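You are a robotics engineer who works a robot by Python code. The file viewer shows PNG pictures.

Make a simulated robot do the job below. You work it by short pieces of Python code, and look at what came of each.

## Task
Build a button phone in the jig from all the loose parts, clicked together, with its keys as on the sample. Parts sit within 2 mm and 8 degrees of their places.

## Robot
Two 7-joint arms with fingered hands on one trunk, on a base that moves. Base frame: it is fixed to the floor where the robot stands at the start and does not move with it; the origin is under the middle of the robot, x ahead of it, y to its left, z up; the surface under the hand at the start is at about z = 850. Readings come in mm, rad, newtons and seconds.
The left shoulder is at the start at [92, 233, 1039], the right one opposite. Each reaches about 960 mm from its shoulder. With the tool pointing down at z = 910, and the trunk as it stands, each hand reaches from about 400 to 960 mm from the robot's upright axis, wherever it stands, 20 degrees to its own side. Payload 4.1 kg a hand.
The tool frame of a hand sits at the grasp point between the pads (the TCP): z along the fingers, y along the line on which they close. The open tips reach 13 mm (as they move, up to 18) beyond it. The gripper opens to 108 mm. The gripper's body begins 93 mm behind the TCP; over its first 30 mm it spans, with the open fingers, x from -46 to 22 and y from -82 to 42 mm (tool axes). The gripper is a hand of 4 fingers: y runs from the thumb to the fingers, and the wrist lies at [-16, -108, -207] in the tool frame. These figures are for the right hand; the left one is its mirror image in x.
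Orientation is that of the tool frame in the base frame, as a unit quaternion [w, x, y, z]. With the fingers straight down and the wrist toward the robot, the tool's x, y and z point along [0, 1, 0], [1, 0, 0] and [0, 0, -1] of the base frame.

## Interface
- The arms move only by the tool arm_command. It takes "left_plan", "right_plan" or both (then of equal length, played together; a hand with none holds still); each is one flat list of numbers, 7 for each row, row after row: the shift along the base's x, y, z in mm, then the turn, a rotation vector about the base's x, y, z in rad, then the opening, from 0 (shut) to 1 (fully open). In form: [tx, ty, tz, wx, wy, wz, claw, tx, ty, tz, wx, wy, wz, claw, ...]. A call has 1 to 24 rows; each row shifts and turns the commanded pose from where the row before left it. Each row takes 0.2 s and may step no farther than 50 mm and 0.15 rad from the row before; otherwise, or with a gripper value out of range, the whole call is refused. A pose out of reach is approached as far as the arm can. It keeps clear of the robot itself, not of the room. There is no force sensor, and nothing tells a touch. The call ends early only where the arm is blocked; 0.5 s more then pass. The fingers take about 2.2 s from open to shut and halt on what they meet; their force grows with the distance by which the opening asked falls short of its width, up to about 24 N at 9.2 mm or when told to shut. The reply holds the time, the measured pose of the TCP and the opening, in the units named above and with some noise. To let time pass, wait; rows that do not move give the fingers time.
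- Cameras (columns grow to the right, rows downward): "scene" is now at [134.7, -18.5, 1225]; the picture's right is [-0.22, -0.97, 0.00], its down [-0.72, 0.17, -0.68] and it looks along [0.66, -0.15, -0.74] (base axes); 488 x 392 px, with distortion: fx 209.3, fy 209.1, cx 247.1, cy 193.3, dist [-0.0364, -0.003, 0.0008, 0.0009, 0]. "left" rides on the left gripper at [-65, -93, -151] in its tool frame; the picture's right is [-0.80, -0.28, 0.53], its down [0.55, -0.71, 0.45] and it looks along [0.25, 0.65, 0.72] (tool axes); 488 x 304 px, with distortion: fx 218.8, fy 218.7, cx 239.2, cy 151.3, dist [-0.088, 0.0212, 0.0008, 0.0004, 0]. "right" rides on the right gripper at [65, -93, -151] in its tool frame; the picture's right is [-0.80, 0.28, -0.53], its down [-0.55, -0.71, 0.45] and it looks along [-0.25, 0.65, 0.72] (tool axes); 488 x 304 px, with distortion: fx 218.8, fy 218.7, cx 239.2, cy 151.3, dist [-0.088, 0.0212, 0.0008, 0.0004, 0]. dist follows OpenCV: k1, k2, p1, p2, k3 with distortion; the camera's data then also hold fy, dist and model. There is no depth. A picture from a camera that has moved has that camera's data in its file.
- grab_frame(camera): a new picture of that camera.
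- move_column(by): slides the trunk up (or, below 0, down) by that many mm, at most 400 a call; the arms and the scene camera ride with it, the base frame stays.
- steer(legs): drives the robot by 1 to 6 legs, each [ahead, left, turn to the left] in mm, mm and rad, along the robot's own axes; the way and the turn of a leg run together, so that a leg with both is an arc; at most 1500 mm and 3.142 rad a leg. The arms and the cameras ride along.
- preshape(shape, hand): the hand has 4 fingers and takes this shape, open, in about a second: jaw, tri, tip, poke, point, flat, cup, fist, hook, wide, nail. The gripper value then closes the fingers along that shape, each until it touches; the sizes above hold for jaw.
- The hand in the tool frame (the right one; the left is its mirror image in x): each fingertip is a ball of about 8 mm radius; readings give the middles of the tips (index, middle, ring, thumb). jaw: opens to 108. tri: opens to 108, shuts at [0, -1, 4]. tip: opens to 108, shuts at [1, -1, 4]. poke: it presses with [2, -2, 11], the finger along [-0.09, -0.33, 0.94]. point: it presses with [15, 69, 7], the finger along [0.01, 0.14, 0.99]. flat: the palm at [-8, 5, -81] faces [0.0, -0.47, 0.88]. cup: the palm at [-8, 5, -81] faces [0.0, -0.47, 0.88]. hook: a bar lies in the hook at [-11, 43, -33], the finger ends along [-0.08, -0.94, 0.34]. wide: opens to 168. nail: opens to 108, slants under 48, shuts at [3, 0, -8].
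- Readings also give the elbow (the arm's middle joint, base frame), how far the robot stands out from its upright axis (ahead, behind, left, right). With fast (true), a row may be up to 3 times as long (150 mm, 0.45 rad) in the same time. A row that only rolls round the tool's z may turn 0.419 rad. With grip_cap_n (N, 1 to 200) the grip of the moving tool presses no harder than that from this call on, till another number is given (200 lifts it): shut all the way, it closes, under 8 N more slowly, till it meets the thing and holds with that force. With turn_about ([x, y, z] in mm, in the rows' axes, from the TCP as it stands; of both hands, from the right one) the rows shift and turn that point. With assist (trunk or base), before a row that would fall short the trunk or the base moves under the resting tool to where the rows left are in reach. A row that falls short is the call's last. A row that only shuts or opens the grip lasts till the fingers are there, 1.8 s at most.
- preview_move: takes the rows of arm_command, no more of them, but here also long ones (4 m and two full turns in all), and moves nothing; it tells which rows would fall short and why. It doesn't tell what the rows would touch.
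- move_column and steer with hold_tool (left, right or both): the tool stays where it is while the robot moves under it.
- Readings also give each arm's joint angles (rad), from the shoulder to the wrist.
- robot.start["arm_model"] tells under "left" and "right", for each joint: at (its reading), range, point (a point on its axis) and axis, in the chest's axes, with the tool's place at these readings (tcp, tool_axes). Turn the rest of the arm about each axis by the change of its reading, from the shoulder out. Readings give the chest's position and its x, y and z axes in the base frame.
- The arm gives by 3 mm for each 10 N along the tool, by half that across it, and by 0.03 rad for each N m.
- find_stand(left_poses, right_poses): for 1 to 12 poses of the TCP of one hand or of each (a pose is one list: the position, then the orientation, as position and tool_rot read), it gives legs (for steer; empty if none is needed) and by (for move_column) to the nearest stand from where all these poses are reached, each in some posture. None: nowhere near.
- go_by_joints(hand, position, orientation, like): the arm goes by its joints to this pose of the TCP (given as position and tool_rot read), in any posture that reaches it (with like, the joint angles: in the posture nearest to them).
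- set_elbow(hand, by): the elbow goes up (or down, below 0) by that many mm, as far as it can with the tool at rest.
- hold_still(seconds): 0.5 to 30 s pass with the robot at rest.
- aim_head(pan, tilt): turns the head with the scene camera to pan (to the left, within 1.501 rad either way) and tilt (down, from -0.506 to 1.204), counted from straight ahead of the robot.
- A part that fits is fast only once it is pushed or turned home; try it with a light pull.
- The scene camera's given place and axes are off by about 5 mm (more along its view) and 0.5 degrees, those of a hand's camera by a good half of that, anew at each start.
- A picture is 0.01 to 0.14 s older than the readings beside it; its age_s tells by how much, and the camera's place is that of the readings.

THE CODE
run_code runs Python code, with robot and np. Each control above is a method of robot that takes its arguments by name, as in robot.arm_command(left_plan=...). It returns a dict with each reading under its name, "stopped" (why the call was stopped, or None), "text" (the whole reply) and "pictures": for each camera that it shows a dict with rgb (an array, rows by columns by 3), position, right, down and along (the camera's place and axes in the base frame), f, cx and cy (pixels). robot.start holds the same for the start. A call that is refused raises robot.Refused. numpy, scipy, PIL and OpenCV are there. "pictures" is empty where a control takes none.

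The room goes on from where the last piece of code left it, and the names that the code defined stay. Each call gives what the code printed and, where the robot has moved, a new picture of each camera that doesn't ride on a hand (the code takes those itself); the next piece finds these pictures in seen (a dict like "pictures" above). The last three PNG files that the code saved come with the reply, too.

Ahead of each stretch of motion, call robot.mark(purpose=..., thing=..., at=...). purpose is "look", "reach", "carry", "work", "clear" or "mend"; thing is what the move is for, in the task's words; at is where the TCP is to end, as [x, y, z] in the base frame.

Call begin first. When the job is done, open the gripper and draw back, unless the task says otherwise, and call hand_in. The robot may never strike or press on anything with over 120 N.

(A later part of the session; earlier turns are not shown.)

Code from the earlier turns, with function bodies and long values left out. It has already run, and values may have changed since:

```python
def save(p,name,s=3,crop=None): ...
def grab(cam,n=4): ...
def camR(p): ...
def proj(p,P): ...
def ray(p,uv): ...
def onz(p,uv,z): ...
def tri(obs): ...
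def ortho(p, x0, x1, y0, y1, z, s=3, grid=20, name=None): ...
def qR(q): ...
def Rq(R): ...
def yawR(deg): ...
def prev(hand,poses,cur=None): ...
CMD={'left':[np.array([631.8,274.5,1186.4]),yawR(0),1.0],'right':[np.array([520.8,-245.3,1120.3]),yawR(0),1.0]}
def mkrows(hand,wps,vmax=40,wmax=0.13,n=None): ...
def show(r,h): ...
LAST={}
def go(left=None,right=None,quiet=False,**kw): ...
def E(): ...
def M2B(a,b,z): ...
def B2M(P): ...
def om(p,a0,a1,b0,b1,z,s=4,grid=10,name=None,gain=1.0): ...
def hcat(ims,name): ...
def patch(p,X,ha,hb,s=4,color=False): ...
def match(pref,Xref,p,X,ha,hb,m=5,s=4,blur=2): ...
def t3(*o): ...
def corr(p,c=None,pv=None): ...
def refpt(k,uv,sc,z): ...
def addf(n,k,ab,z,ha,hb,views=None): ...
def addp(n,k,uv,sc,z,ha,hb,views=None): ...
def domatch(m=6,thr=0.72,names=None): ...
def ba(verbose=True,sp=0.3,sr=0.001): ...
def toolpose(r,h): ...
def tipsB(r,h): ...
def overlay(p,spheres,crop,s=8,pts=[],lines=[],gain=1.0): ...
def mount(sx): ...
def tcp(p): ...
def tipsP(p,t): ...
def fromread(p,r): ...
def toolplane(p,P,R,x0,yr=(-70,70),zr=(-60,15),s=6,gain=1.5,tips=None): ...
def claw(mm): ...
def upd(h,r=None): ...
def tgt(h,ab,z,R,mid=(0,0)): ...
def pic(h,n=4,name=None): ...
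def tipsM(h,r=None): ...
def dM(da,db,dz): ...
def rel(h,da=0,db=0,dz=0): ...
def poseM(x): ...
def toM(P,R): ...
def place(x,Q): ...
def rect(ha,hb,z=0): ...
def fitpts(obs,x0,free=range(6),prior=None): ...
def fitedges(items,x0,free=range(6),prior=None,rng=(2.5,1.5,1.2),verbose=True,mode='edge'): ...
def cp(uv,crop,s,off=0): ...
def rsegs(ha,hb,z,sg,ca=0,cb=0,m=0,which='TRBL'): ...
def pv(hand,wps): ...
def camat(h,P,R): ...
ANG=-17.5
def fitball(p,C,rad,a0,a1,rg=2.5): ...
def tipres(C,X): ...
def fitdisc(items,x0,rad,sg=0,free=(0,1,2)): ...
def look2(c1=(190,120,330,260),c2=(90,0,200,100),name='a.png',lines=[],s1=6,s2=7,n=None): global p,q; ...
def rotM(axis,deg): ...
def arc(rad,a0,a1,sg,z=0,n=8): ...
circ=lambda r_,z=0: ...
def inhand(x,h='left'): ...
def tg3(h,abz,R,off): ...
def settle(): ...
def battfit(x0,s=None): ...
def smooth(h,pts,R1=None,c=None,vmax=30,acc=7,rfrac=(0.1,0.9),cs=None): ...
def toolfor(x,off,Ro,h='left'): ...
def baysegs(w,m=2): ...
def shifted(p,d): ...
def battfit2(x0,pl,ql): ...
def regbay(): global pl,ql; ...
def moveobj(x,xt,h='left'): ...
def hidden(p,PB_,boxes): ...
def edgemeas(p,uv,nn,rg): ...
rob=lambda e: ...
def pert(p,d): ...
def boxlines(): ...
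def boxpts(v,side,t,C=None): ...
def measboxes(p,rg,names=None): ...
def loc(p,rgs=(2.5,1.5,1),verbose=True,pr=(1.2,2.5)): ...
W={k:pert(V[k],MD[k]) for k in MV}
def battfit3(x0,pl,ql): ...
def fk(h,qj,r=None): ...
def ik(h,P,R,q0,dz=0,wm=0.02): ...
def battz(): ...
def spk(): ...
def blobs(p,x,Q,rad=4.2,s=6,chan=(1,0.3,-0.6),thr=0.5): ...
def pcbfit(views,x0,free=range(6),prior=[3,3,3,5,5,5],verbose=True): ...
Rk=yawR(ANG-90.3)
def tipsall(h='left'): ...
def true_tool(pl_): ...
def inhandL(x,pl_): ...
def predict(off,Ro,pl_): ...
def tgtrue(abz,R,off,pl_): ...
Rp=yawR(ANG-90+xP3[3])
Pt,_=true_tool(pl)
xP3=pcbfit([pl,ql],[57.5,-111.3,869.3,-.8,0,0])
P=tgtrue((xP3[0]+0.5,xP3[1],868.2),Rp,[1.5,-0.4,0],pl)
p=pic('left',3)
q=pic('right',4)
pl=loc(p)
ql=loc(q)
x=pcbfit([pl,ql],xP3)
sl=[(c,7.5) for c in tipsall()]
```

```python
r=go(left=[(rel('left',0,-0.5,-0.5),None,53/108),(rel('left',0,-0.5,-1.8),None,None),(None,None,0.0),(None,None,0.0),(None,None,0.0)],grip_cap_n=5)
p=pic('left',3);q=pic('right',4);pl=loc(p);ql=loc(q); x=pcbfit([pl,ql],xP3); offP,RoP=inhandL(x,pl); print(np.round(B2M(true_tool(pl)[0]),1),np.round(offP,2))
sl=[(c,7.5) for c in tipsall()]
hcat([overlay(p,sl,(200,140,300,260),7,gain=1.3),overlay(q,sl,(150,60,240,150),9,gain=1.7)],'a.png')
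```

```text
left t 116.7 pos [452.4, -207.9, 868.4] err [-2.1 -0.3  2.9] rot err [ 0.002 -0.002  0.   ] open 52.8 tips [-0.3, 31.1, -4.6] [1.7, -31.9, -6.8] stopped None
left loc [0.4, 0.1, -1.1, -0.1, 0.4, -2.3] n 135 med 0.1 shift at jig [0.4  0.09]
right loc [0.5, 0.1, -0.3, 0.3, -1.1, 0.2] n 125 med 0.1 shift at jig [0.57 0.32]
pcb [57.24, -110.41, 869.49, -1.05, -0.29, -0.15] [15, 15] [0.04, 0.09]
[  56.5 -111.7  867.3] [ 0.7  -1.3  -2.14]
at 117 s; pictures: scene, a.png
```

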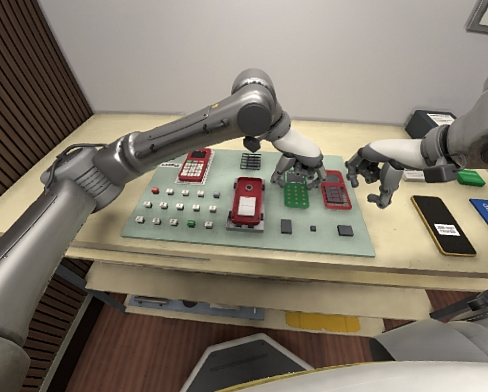

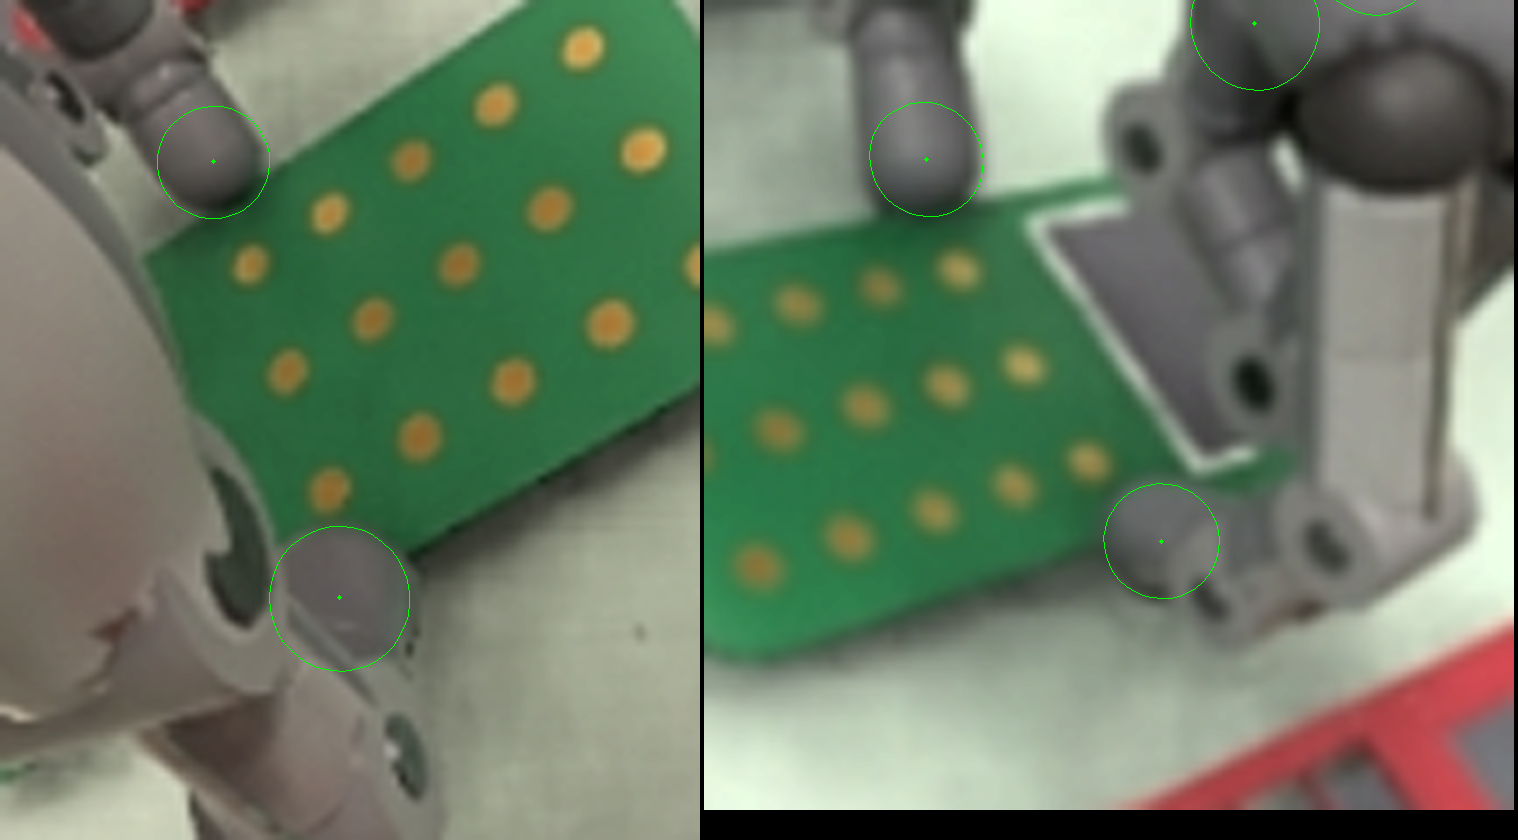

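```python
r=go(left=[(rel('left',0,0,5),None,0.0,0.8),(rel('left',0,0,11),None,0.0,2),(None,None,None)])
p=pic('left',3);q=pic('right',4);pl=loc(p);ql=loc(q); x1=pcbfit([pl,ql],predict(offP,RoP,pl)-[0,0,3,0,0,0]); print(np.round(B2M(true_tool(pl)[0]),1),np.round(inhandL(x1,pl)[0],2))
sl=[(c,7.5) for c in tipsall()];L=[place(x1,rect(62.1,27.4))]
hcat([overlay(pl,sl,(170,100,340,270),4.5,gain=1.3,lines=L),overlay(ql,sl,(110,50,260,170),5.5,gain=1.7,lines=L)],'a.png')
```

```text
left t 119.1 pos [452.1, -207.4, 878.0] err [-2.4  0.2  1.5] rot err [ 0.002 -0.002  0.   ] open 40.6 tips [-1.5, 27.1, -8.2] [0.9, -27.6, -8.1] stopped None
left loc [-0.1, -0.1, -0.6, 0.4, -0.0, -2.4] n 136 med 0.08 shift at jig [ 0.02 -0.15]
right loc [0.6, 0.1, -0.2, 0.1, -0.8, 0.4] n 128 med 0.11 shift at jig [0.6  0.34]
pcb [55.49, -109.13, 879.96, -0.55, -7.67, -1.12] [14, 14] [0.05, 0.09]
[  55.7 -111.6  877.4] [-0.29 -2.48 -2.58]
at 119 s; pictures: scene, a.png
```

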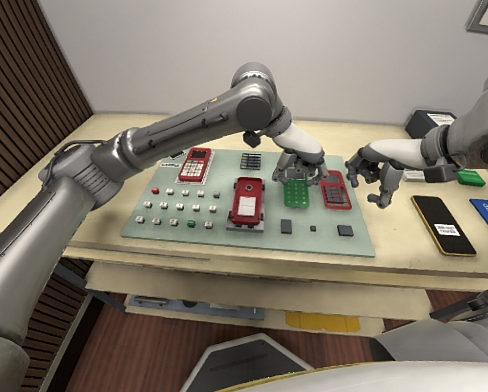

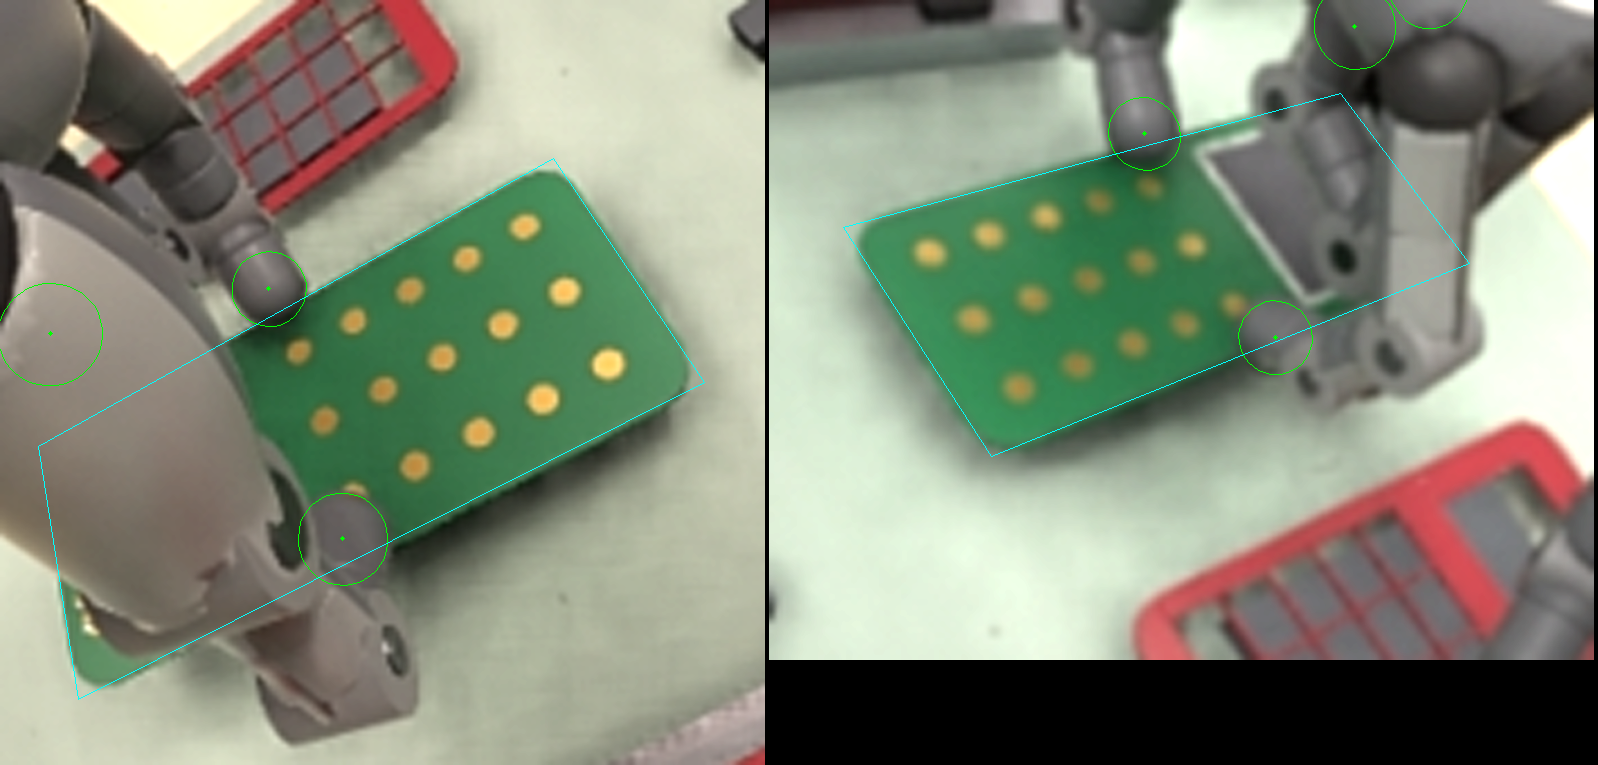

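```python
offP,RoP=inhandL(x1,pl)
robot.mark(purpose='carry',thing='circuit board',at=[float(v) for v in M2B(1,0,885)])
Pt,Rt=moveobj(x1,[1,0.45,896,-0.25,-5,0])
wl=smooth('left',[rel('left',-3,6,22),Pt+[0,0,6],Pt],Rt,0.0,vmax=20,acc=4,rfrac=(.2,.9))
r=go(left=wl+[(None,None,None)],right=[(None,None,None)]*4+[(M2B(10,-168,905),None,None,14)])
p=pic('left',4);q=pic('right',4);pl=loc(p);ql=loc(q)
x2=pcbfit([pl,ql],predict(offP,RoP,pl)); print(np.round(inhandL(x2,pl)[0],2))
RIM=fitedges([(W[k],sg,1) for k,sg in [('L7',rsegs(63.6,28.8,0,'L',m=12,which='TBL')),('L10',rsegs(63.6,28.8,0,'L',m=12,which='BL')),('R10',rsegs(63.6,28.8,0,'L',m=12,which='BR')),('L6',rsegs(63.6,28.8,0,'L',m=12,which='BL'))]],[0.95,.45,884.7,-.25,0,0],free=[0,1,2,3],rng=(1.5,1))
L=[place(x2,rect(62.1,27.4))]
hcat([overlay(pl,[],(170,100,340,270),4.5,gain=1.3,lines=L),overlay(ql,[],(20,10,200,130),4.5,gain=1.7,lines=L)],'a.png')
```

```text
left t 121.9 pos [433.3, -85.1, 893.4] err [-2.1  1.6  0.9] rot err [0.    0.003 0.003] open 40.6 tips [-1.5, 27.1, -8.2] [0.9, -27.6, -8.1] stopped None
right t 121.9 pos [390.2, -246.9, 904.3] err [-1.   0.7 -0.7] rot err [0.003 0.003 0.005] open 29.7 tips [2.7, 21.3, -8.1] [-0.4, -22.9, -8.7] stopped None
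left loc [-0.2, -1.2, 0.3, 0.9, -0.3, 0.3] n 170 med 0.1 shift at jig [ 0.28 -1.2 ]
right loc [1.1, 0.5, 1.5, -0.1, 0.7, -0.2] n 138 med 0.11 shift at jig [1.45 1.92]
pcb [1.52, 0.9, 896.17, 0.03, -4.81, 0.29] [14, 14] [0.1, 0.14]
[-0.17 -2.39 -2.49]
edge fit [ 9.0000e-01  3.1000e-01  8.8453e+02 -3.5000e-01  0.0000e+00  0.0000e+00] n [150, 109, 91, 94] med px [0.1, 0.1, 0.18, 0.1]
at 122 s; pictures: scene, a.png
```

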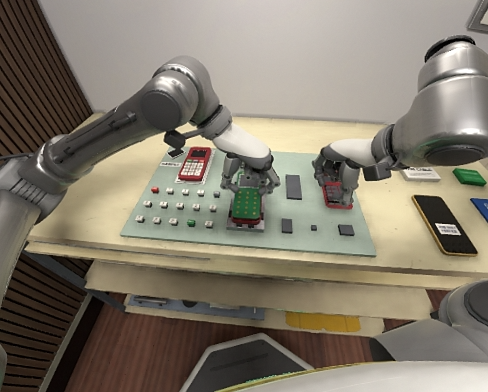

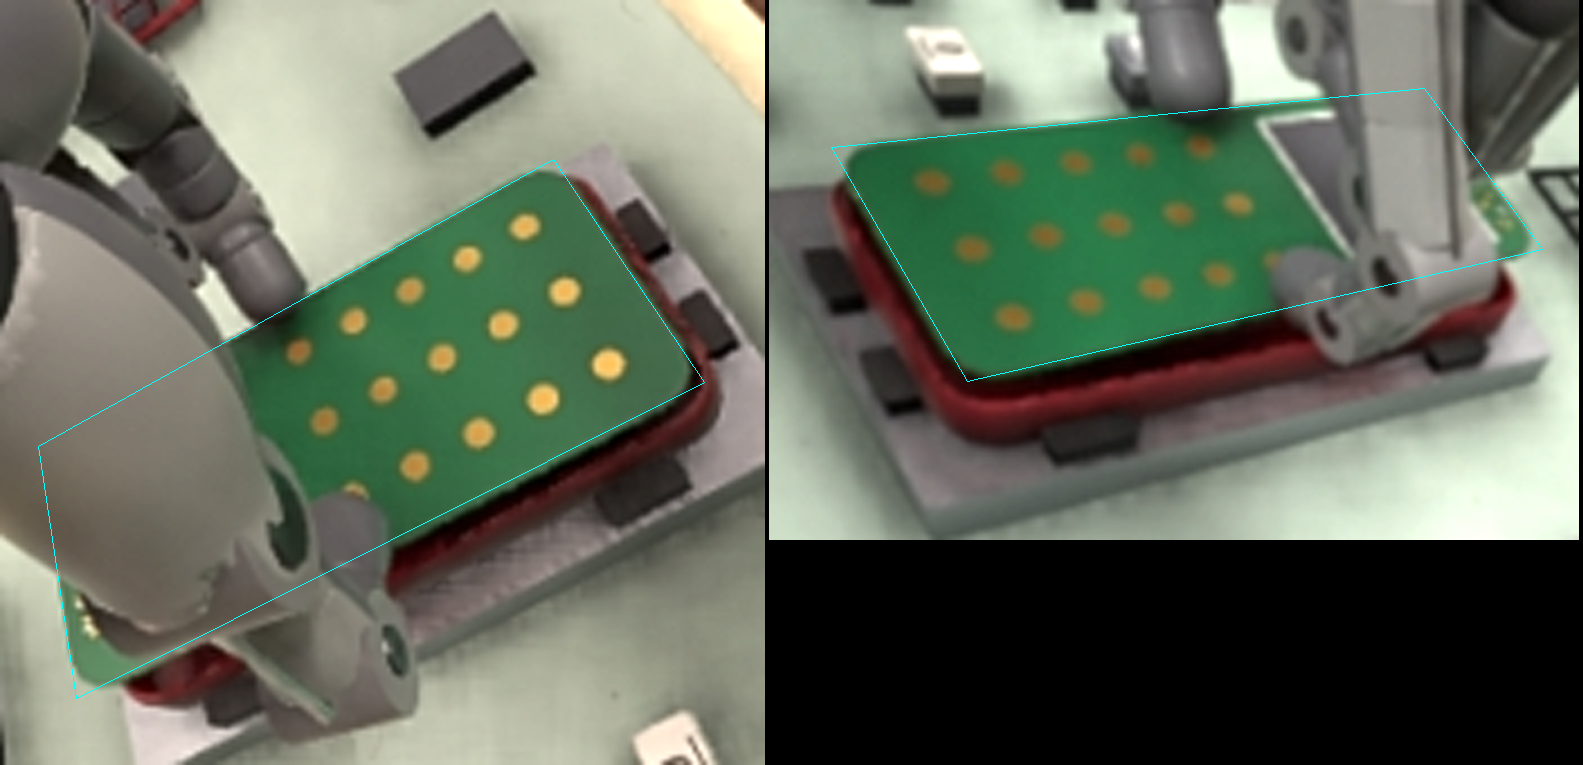

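```python
def both(n=4):
    global p,q,pl,ql
    p=pic('left',n);q=pic('right',n);pl=loc(p,verbose=False);ql=loc(q,verbose=False)
def pcbnow():
    both(3); x=pcbfit([pl,ql],predict(offP,RoP,pl)); print('   in hand',np.round(inhandL(x,pl)[0],2),'near bottom',np.round(B2M(place(x,[-62.3,0.1,-1.6]))[0],2)); return x
Pt,Rt=moveobj(x2,[1.7,0.25,892.2,-0.3,-5,0])
r=go(left=[(Pt,Rt,0.0,2.2),(None,None,None)]); x3=pcbnow()
Pt,Rt=moveobj(x3,[1.5,0.25,889.2,-0.3,-5,0])
r=go(left=[(Pt,Rt,0.0,1.5),(None,None,None)]); x4=pcbnow()
L=[place(x4,rect(62.1,27.4))]
hcat([overlay(pl,[],(220,110,340,240),6,gain=1.3),overlay(ql,[],(20,20,140,120),6.5,gain=1.7)],'a.png')
```

```text
left t 122.6 pos [435.2, -87.1, 889.8] err [-0.2  0.2  1.3] rot err [-0.001 -0.    -0.001] open 40.6 tips [-1.5, 27.1, -8.2] [0.9, -27.6, -8.1] stopped None
pcb [1.93, 0.31, 891.86, -0.46, -5.27, -0.1] [14, 14] [0.11, 0.13]
   in hand [-0.17 -2.38 -2.52] near bottom [-59.96   0.91 884.55]
left t 123.3 pos [434.4, -87.3, 886.8] err [-0.6 -0.   1. ] rot err [-0.004 -0.004 -0.004] open 40.1 tips [-1.5, 27.1, -8.2] [0.9, -27.6, -8.1] stopped None
pcb [2.27, 0.08, 889.27, -0.41, -5.38, -0.21] [14, 14] [0.09, 0.17]
   in hand [-0.2  -2.45 -2.46] near bottom [-5.9600e+01  6.1000e-01  8.8184e+02]
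at 123 s; pictures: scene, a.png
```

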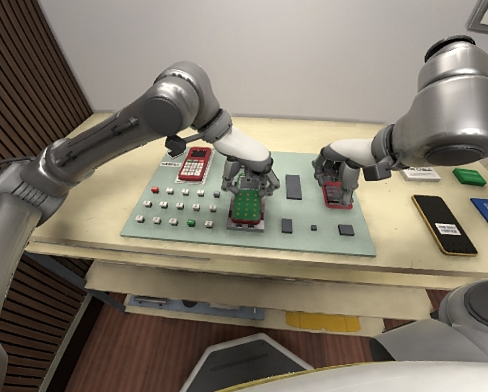

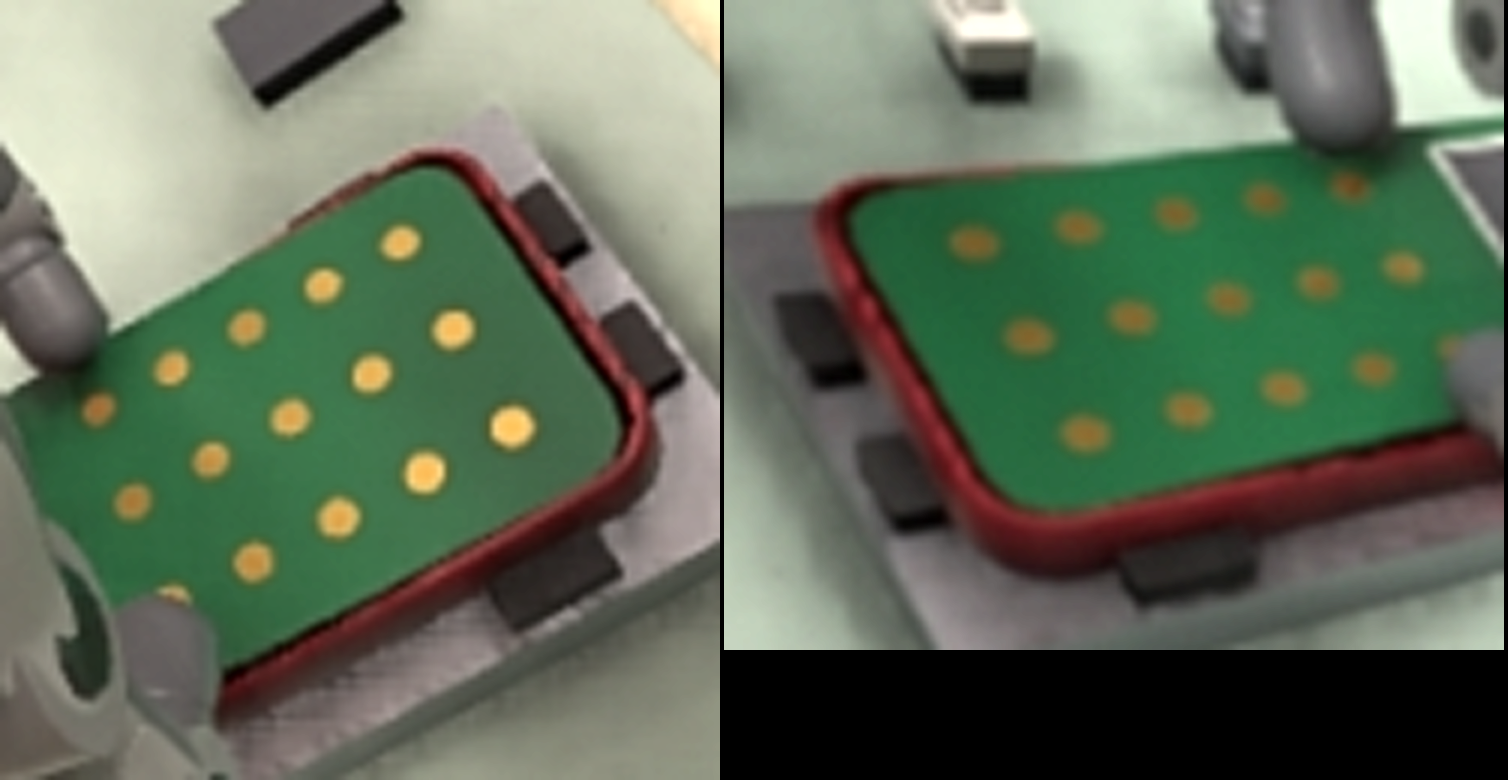

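```python
Pt,Rt=moveobj(x4,[0.6,0.2,888.0,-0.35,-5.4,-0.2])
r=go(left=[(Pt,None,0.0,1.2),(None,None,None)]); x5=pcbnow()
```

```text
left t 124.0 pos [432.6, -86.1, 885.5] err [-0.8  0.5  0.9] rot err [-0.006 -0.004 -0.004] open 40.1 tips [-1.5, 27.1, -8.2] [0.9, -27.6, -8.1] stopped None
pcb [0.37, 0.35, 888.49, -0.39, -5.41, -0.01] [14, 14] [0.11, 0.12]
   in hand [-0.22 -2.56 -2.68] near bottom [-6.1500e+01  8.7000e-01  8.8102e+02]
at 124 s; pictures: scene
```

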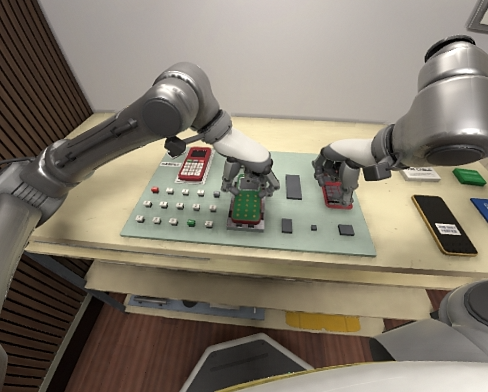

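```python
robot.mark(purpose='clear',thing='circuit board',at=[float(v) for v in M2B(1,0,905)])
r=go(left=[(None,None,47/108),(rel('left',0,0.5,1.5),None,52/108),(rel('left',0,1,4),None,57/108),(rel('left',0,1,20),None,None,8),(None,None,None)])
both(); x6=pcbfit([pl,ql],[1,0.3,882.5,-.3,0,0])
hcat([overlay(pl,[],(170,110,350,290),4,gain=1.3),overlay(ql,[],(20,20,200,130),4.7,gain=1.7)],'a.png')
```

```text
left t 126.0 pos [432.1, -85.0, 907.4] err [-1.6  0.7  2.8] rot err [-0.003  0.004 -0.001] open 56.0 tips [0.0, 35.1, -2.9] [3.1, -36.9, -4.9] stopped None
pcb [1.16, 0.25, 882.83, -0.06, -0.22, 0.01] [15, 15] [0.08, 0.1]
at 126 s; pictures: scene, a.png
```

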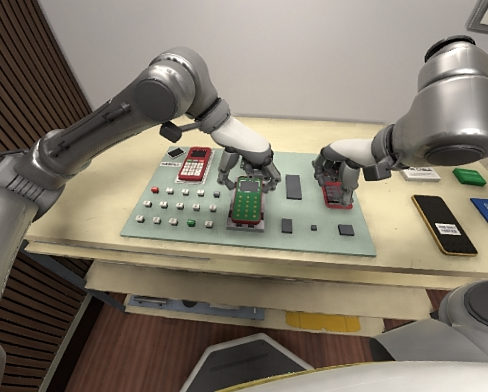

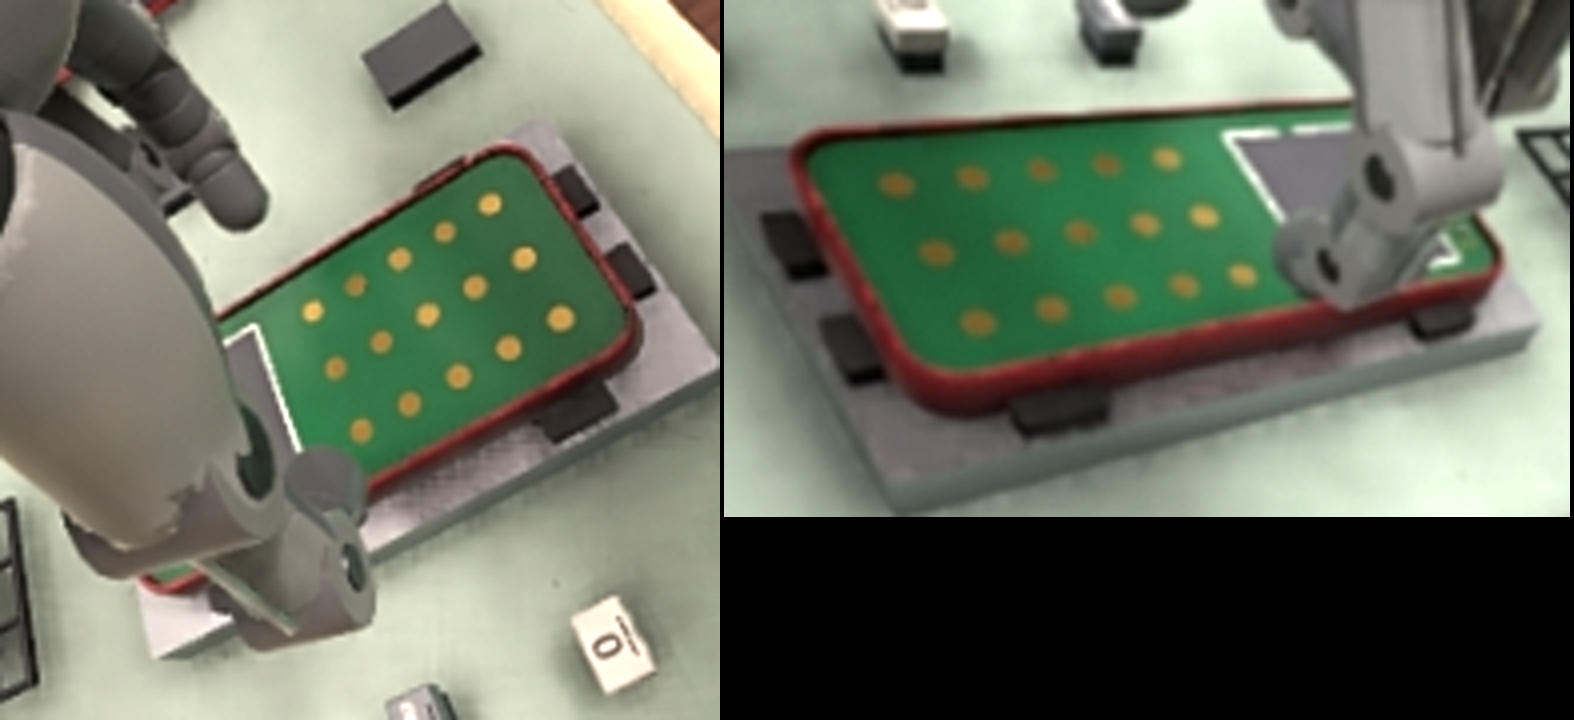

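```python
robot.mark(purpose='work',thing='circuit board',at=[float(v) for v in M2B(1,0,881)])
P=tgtrue((1,0.3,882),Rk,[0,0,0],pl)+[0,0,1.6]
r=go(left=[(P+[0,0,16],Rk,28/108),(P+[0,0,3],None,None,7),(P+[0,0,-2],None,None,2.5),(P+[0,0,-5.5],None,None,1.2),(None,None,None)],grip_cap_n=200)
both(); x7=pcbfit([pl,ql],x6); print(np.round(B2M(true_tool(pl)[0]),1))
```

```text
left t 128.3 pos [433.2, -85.2, 880.9] err [-1.9 -0.3  4.8] rot err [ 0.002 -0.002  0.001] open 28.0 tips [-0.3, 20.7, -7.8] [-0.2, -21.3, -8.8] stopped None
pcb [1.21, 0.04, 881.55, -0.21, -0.28, 0.14] [13, 13] [0.09, 0.08]
[ 1.600e+00 -2.000e-01  8.808e+02]
at 128 s; pictures: scene
```

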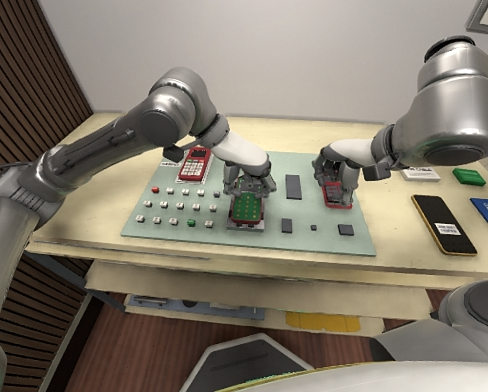

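```python
robot.mark(purpose='reach',thing='key frame',at=[float(v) for v in M2B(147,5,867)])
wl=smooth('left',[rel('left',3,0,28),tgt('left',(146,5),905,Rk,(0,0))],Rk,56/108,vmax=30,acc=7,cs=0.1)
r=go(left=wl+[(None,None,None)])
both(6); xPCB=pcbfit([pl,ql],x7); W['L11']=pl;W['R11']=ql
hcat([om(x_,105,190,-35,45,869,5,5,gain=g) for x_,g in ((W['R2'],1.3),(W['L6'],1.3),(pl,1.3),(ql,1.5))],'a.png')
hcat([overlay(pl,[],(200,100,420,300),4,gain=1.3),overlay(W['L6'],[],(125,230,185,304),10,gain=1.4)],'b.png')
```

```text
left t 130.6 pos [573.1, -123.3, 905.2] err [-1.6  0.5  1.4] rot err [0.003 0.004 0.001] open 55.8 tips [0.2, 34.3, -3.7] [2.7, -36.2, -5.6] stopped None
pcb [1.44, 0.2, 881.62, -0.2, -0.23, 0.09] [15, 15] [0.08, 0.05]
at 131 s; pictures: scene, a.png, b.png
```

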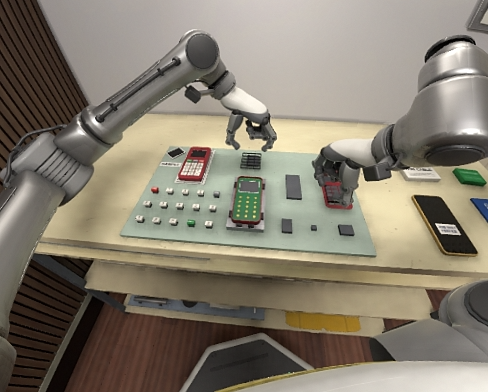

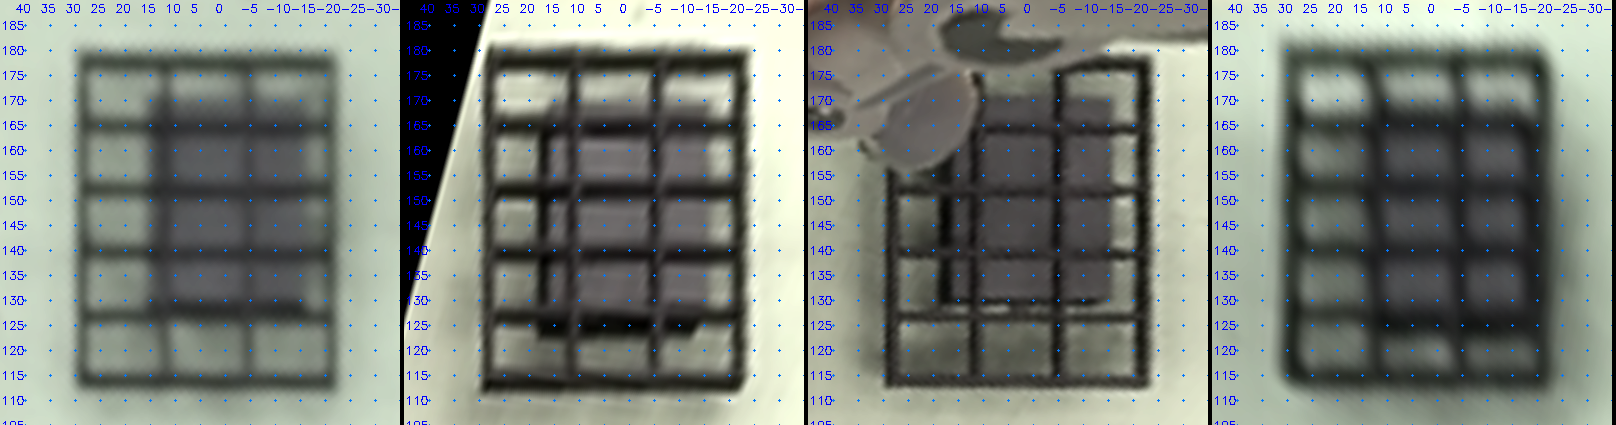

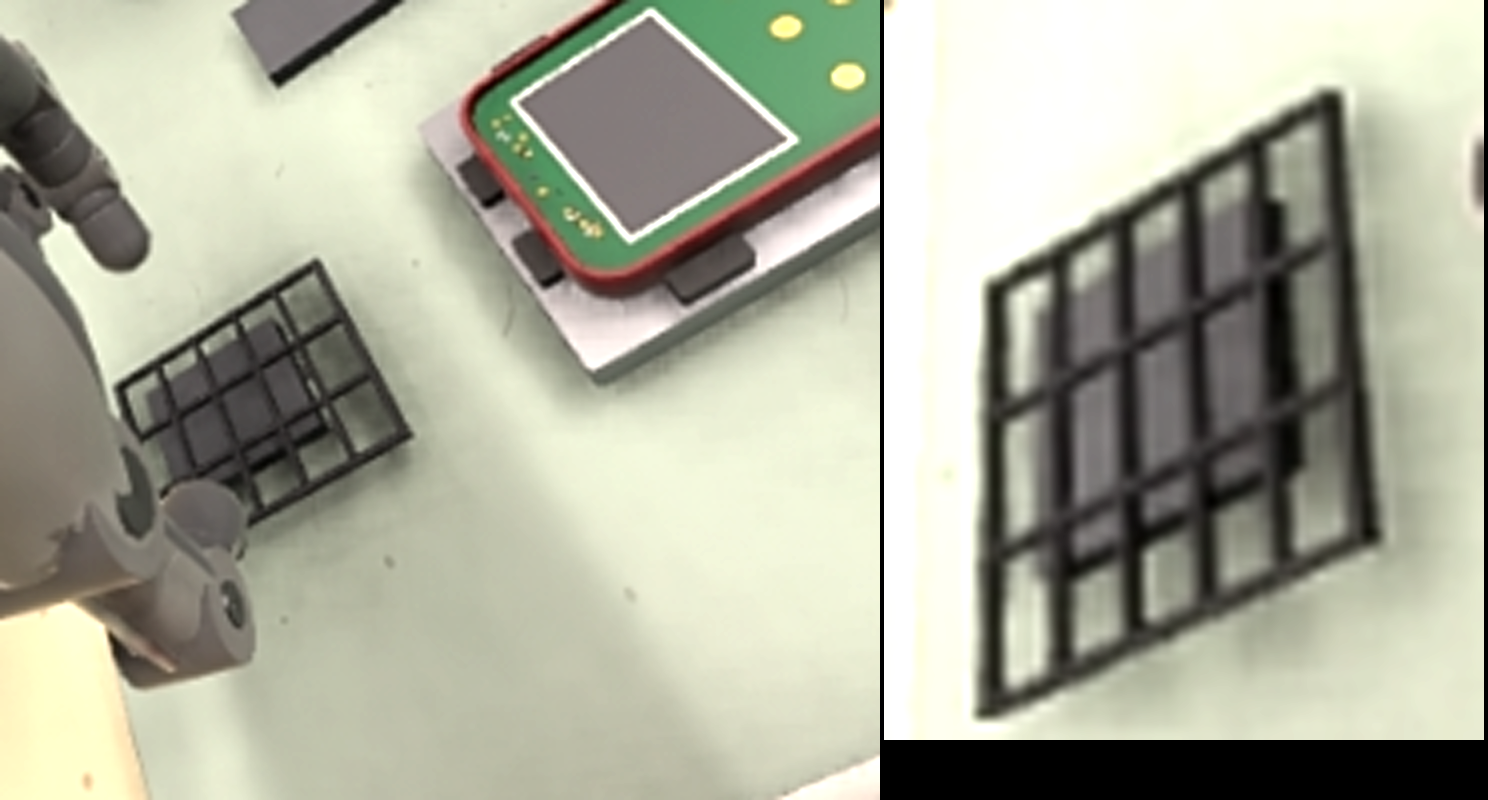

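```python
def latsegs(rows=range(6),cols=range(4),cellrows=range(5),cellcols=range(3)):
    A=[-32.1,-18.9,-6.3,6.3,18.9,32.1];B=[25.1,8.25,-8.25,-25.1];S=[]
    for i in rows:
        for j in cellcols: S.append(([A[i],B[j]-3,0],[A[i],B[j+1]+3,0],'D'))
    for j in cols:
        for i in cellrows: S.append(([A[i]+3,B[j],0],[A[i+1]-3,B[j],0],'D'))
    return S
xL=fitedges([(W['R2'],latsegs(),.7),(W['L6'],latsegs(),1),(pl,latsegs(rows=range(4),cellrows=range(3)),1),(ql,latsegs(),.6)],[145.7,3.2,868.4,-.3,0,0],free=[0,1,2,3],rng=(1.5,1))
xL=fitedges([(pl,latsegs(rows=range(4),cellrows=range(3)),1),(ql,latsegs(),.6)],xL,free=[0,1,2,3],rng=(1.2,1))
Rp=yawR(ANG-90+xL[3])
P=tgtrue((xL[0]+0.5,xL[1],867.3),Rp,[1.0,-0.8,0],pl)
r=go(left=smooth('left',[P+[0,0,6]],Rp,vmax=12,acc=5)+[(None,None,None)])
both(3); P=tgtrue((xL[0]+0.5,xL[1],867.2),Rp,[1.0,-0.8,0],pl); print(np.round(B2M(true_tool(pl)[0]),1))
r=go(left=[(P,None,None,3),(None,None,None)])
both(3); print(np.round(B2M(true_tool(pl)[0]),1))
x=fitedges([(pl,latsegs(rows=range(3),cellrows=range(2)),1),(ql,latsegs(rows=range(2),cellrows=range(1)),.6)],xL,free=[0,1,3],rng=(1.2,1)); print(np.round(inhandL(x,pl)[0],2))
sl=[(c,6) for c in tipsall()]
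hcat([overlay(p,sl,(200,140,300,260),7,gain=1.3),overlay(q,sl,(170,10,260,100),9,gain=1.7)],'a.png')
```

```text
edge fit [ 1.4512e+02  3.5700e+00  8.6921e+02 -2.2000e-01  0.0000e+00  0.0000e+00] n [121, 143, 124, 111] med px [0.1, 0.2, 0.11, 0.2]
edge fit [ 1.4508e+02  3.7900e+00  8.6944e+02 -2.1000e-01  0.0000e+00  0.0000e+00] n [124, 111] med px [0.1, 0.2]
left t 131.9 pos [570.0, -124.5, 872.8] err [-2.7  0.   0.9] rot err [ 0.002  0.002 -0.   ] open 55.8 tips [0.2, 34.3, -3.7] [2.7, -36.2, -5.6] stopped None
[144.8   3.4 873.2]
left t 132.9 pos [570.7, -124.1, 867.3] err [-1.7  0.8  1.4] rot err [ 0.  0. -0.] open 55.8 tips [0.2, 34.3, -3.7] [2.7, -36.2, -5.6] stopped None
[144.7   3.  867.4]
edge fit [ 1.4483e+02  4.0200e+00  8.6944e+02 -8.0000e-02  0.0000e+00  0.0000e+00] n [102, 32] med px [0.1, 0.45]
[ 0.14 -0.97 -2.04]
at 133 s; pictures: scene, a.png
```

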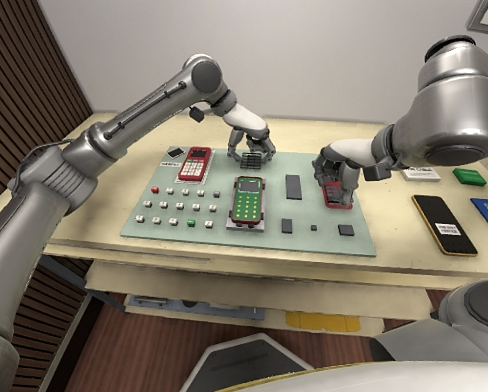

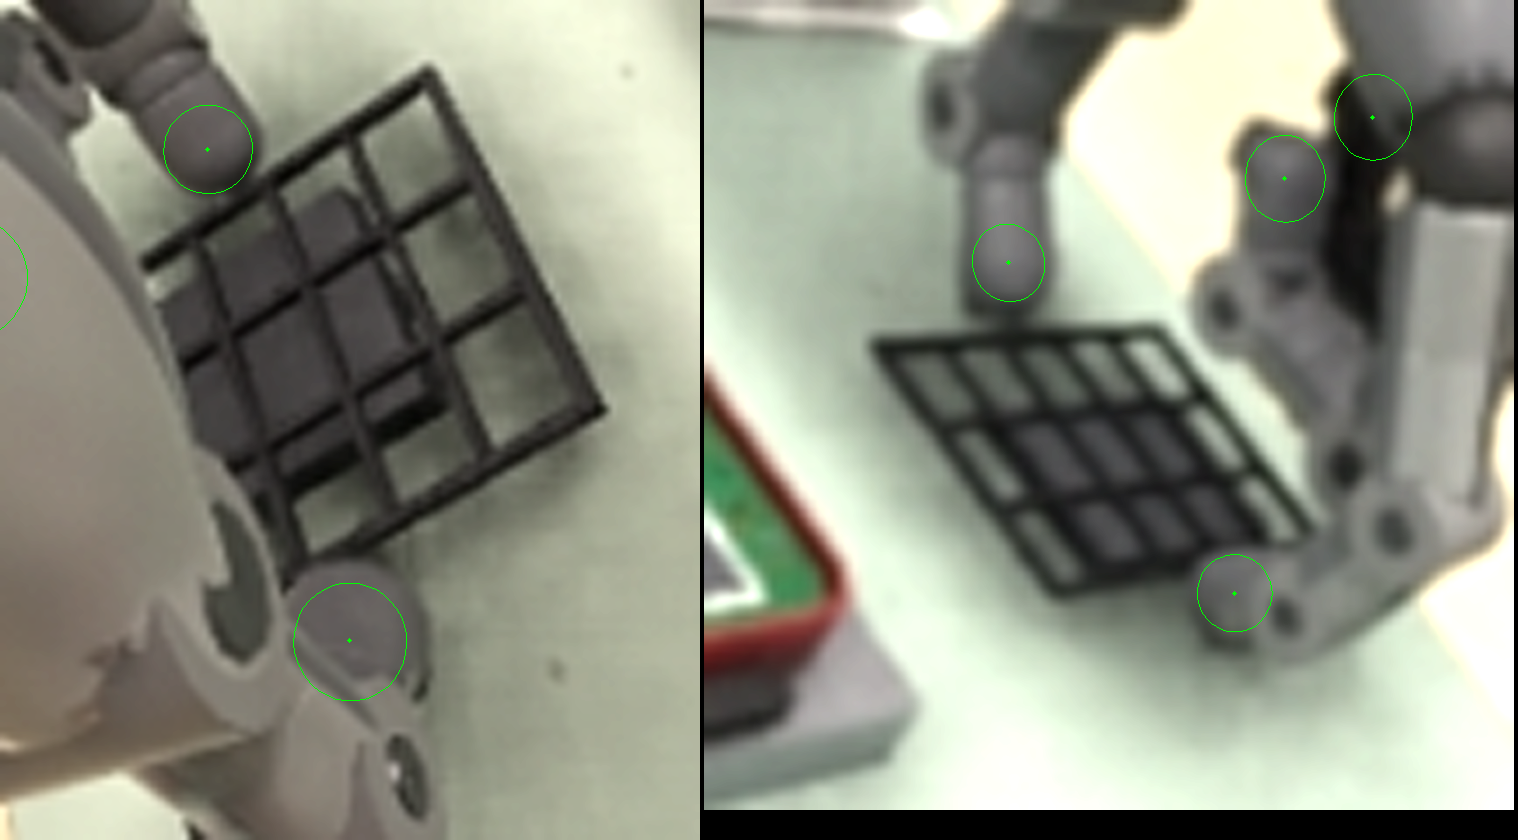

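```python
r=go(left=[(rel('left',0,0,-1.0),None,49/108),(None,None,0.0),(None,None,0.0),(None,None,0.0)],grip_cap_n=4)
robot.mark(purpose='carry',thing='key frame',at=[float(v) for v in M2B(-24,0,885)])
r=go(left=[(rel('left',0,0,4),None,0.0,1.0),(rel('left',0,0,11),None,0.0,2.5),(None,None,None)])
both(3); print(np.round(B2M(true_tool(pl)[0]),1))
sl=[(c,6) for c in tipsall()]
hcat([overlay(p,sl,(200,140,300,260),7,gain=1.3),overlay(q,sl,(170,0,260,90),9,gain=1.7)],'a.png')
```

```text
left t 134.4 pos [572.6, -124.7, 865.6] err [0.2 0.2 0.7] rot err [ 0.  0. -0.] open 50.5 tips [-0.1, 31.3, -7.0] [2.0, -31.4, -7.0] stopped None
left t 136.1 pos [570.9, -124.4, 877.1] err [-1.5  0.5  1.2] rot err [ 0.  0. -0.] open 47.0 tips [0.0, 30.0, -8.0] [1.9, -32.0, -7.8] stopped None
[144.    2.9 876.7]
at 136 s; pictures: scene, a.png
```

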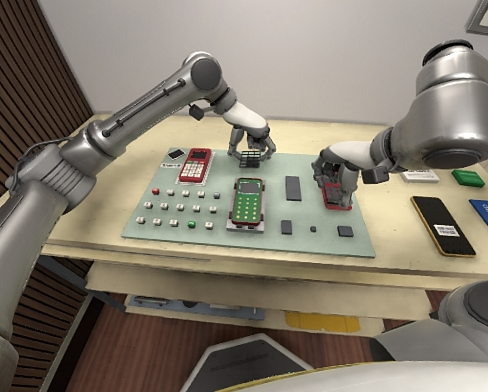

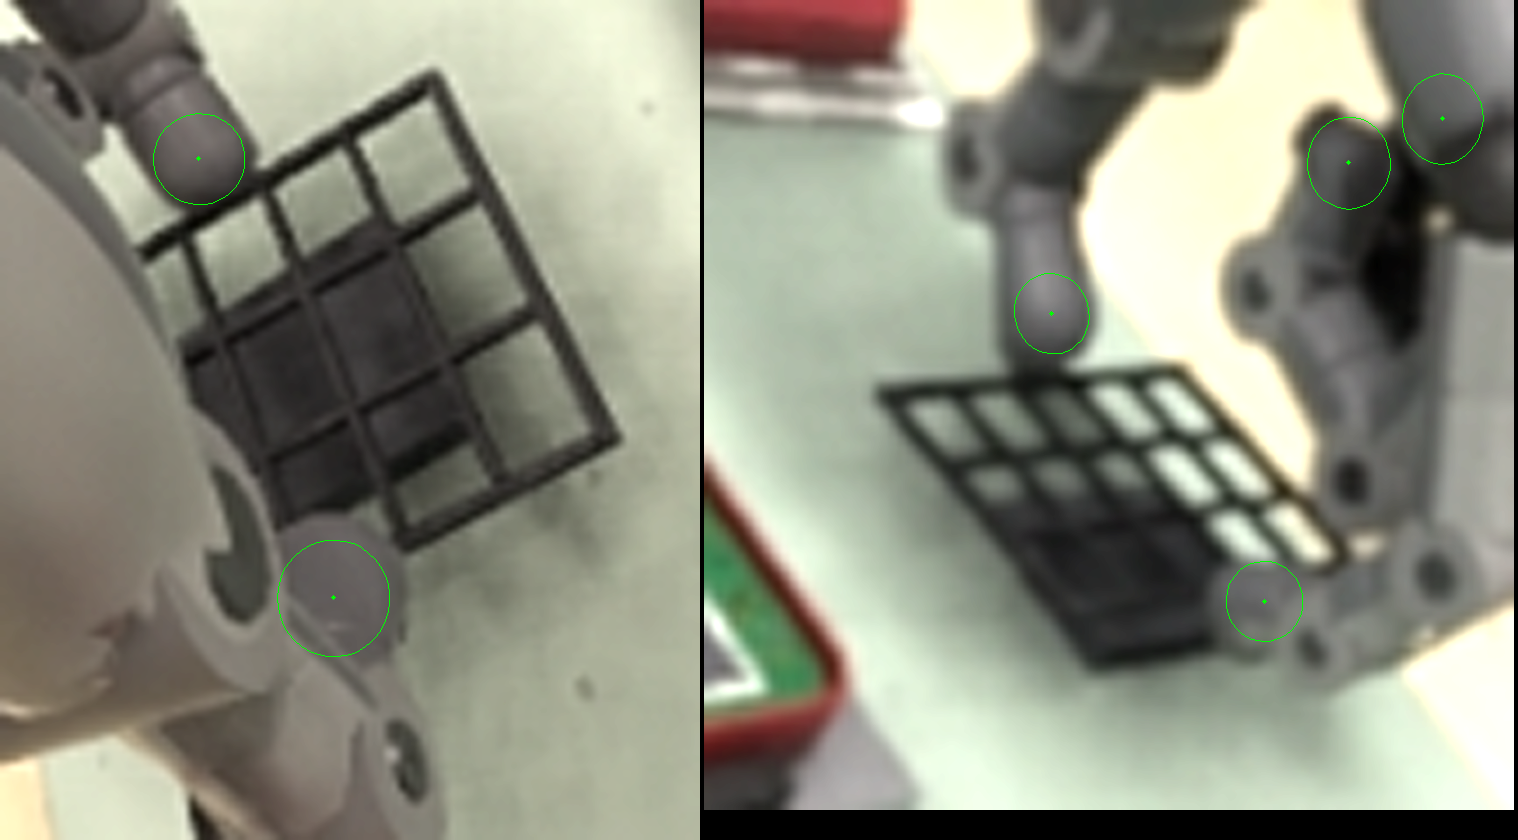

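```python
def latfit(x0,verbose=True):
    x=fitedges([(pl,latsegs(rows=range(3),cols=(0,1,2),cellrows=range(2))+latsegs(rows=[],cols=(3,),cellrows=range(4)),1),(ql,latsegs(rows=[0,1,2,3],cols=(0,1),cellrows=range(4),cellcols=[0,1]),.6)],x0,prior=[2,2,2,3,6,6],rng=(2,1.2,1),verbose=verbose)
    return x
c1=(200,140);c2=(170,0)
x=fitpts([(pl,[-32.1,-25.1,0],cp((432,78),c1,7),1),(pl,[-32.1,25.1,0],cp((611,434),c1,7),1),(pl,[-6.3,-25.1,0],cp((266,178),c1,7),1),(ql,[-32.1,25.1,0],cp((888,393),c2,9,704),1),(ql,[32.1,25.1,0],cp((1178,374),c2,9,704),1),(ql,[-32.1,-25.1,0],cp((1095,662),c2,9,704),1)],[145,4,877,0,0,0])
x=latfit(x); offL,RoL=inhandL(x,pl); print(np.round(offL,2))
r=robot.hold_still(seconds=1.0);LAST['r']=r;show(r,'left'); both(3); x=latfit(x); offL,RoL=inhandL(x,pl); print(np.round(offL,2))
```

```text
fit [ 1.450e+02  3.700e+00  8.789e+02 -3.000e-01 -4.100e+00 -3.100e+00] res [ 0.2  0.6 -0.9 -1.7 -0.2  0.9 -0.1  1.7  0.6  0.1 -2.1 -2.2]
edge fit [144.08   5.96 880.09  -1.06  -2.82  -6.43] n [113, 48] med px [0.11, 0.2]
[ 0.05 -3.09 -3.38]
left t 137.1 pos [571.0, -124.4, 877.0] err [-1.4  0.5  1.1] rot err [ 0.  0. -0.] open 47.0 tips [0.0, 30.0, -8.0] [1.9, -32.0, -7.8] stopped None
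edge fit [144.15   6.05 880.05  -1.08  -2.69  -6.35] n [113, 48] med px [0.12, 0.2]
[ 0.04 -3.17 -3.49]
at 137 s; pictures: scene
```

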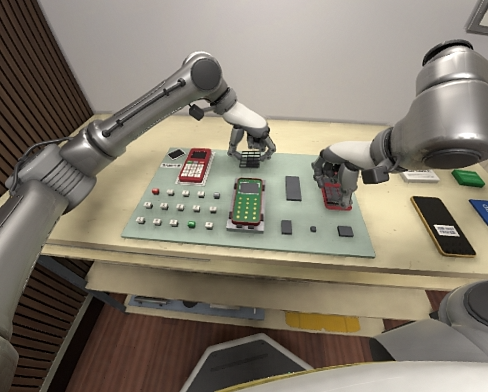

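```python
LT=np.r_[B2M(place(xPCB,[-25.2,0,0]))[0][:2],883,xPCB[3],0,0]; print(np.round(LT,2))
Pt,Rt=moveobj(x,[LT[0],LT[1],893.5,LT[3],0,x[5]])
wl=smooth('left',[rel('left',-6,0,19),Pt+[0,0,5],Pt],Rt,0.0,vmax=22,acc=4,rfrac=(.2,.9))
r=go(left=wl+[(None,None,None)])
both(4)
def latfit(x0,verbose=True):
    return fitedges([(pl,latsegs(rows=range(3),cols=(0,1,2),cellrows=range(2))+latsegs(rows=[],cols=(3,),cellrows=range(4)),1),(ql,latsegs(rows=[0,1],cols=(0,1,2,3),cellrows=range(1))+latsegs(rows=[2],cols=(0,1),cellrows=[1],cellcols=[0,1]),1)],x0,prior=[2,2,2,3,6,6],rng=(2,1.2,1),verbose=verbose)
def latlines(x):
    A=[-32.1,-18.9,-6.3,6.3,18.9,32.1];B=[25.1,8.25,-8.25,-25.1]
    return [place(x,[[a,B[0],0],[a,B[3],0]]) for a in A]+[place(x,[[A[0],b,0],[A[5],b,0]]) for b in B]
x=latfit(predict(offL,RoL,pl)); offL,RoL=inhandL(x,pl); print(np.round(offL,2))
hcat([overlay(pl,[],(200,130,320,260),6,gain=1.3,lines=latlines(x)),overlay(ql,[],(25,15,165,115),6,gain=1.7,lines=latlines(x))],'a.png')
```

```text
[-2.376e+01  2.900e-01  8.830e+02 -2.000e-01  0.000e+00  0.000e+00]
left t 140.2 pos [408.0, -78.6, 890.4] err [-2.4  1.2  1.1] rot err [ 0.    -0.     0.001] open 47.0 tips [0.0, 30.0, -8.0] [1.9, -32.0, -7.8] stopped None
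edge fit [-2.4400e+01  1.6000e-01  8.9316e+02  4.0000e-02 -8.3000e-01 -5.5300e+00] n [104, 77] med px [0.22, 0.2]
[ 0.   -2.73 -2.99]
at 140 s; pictures: scene, a.png
```

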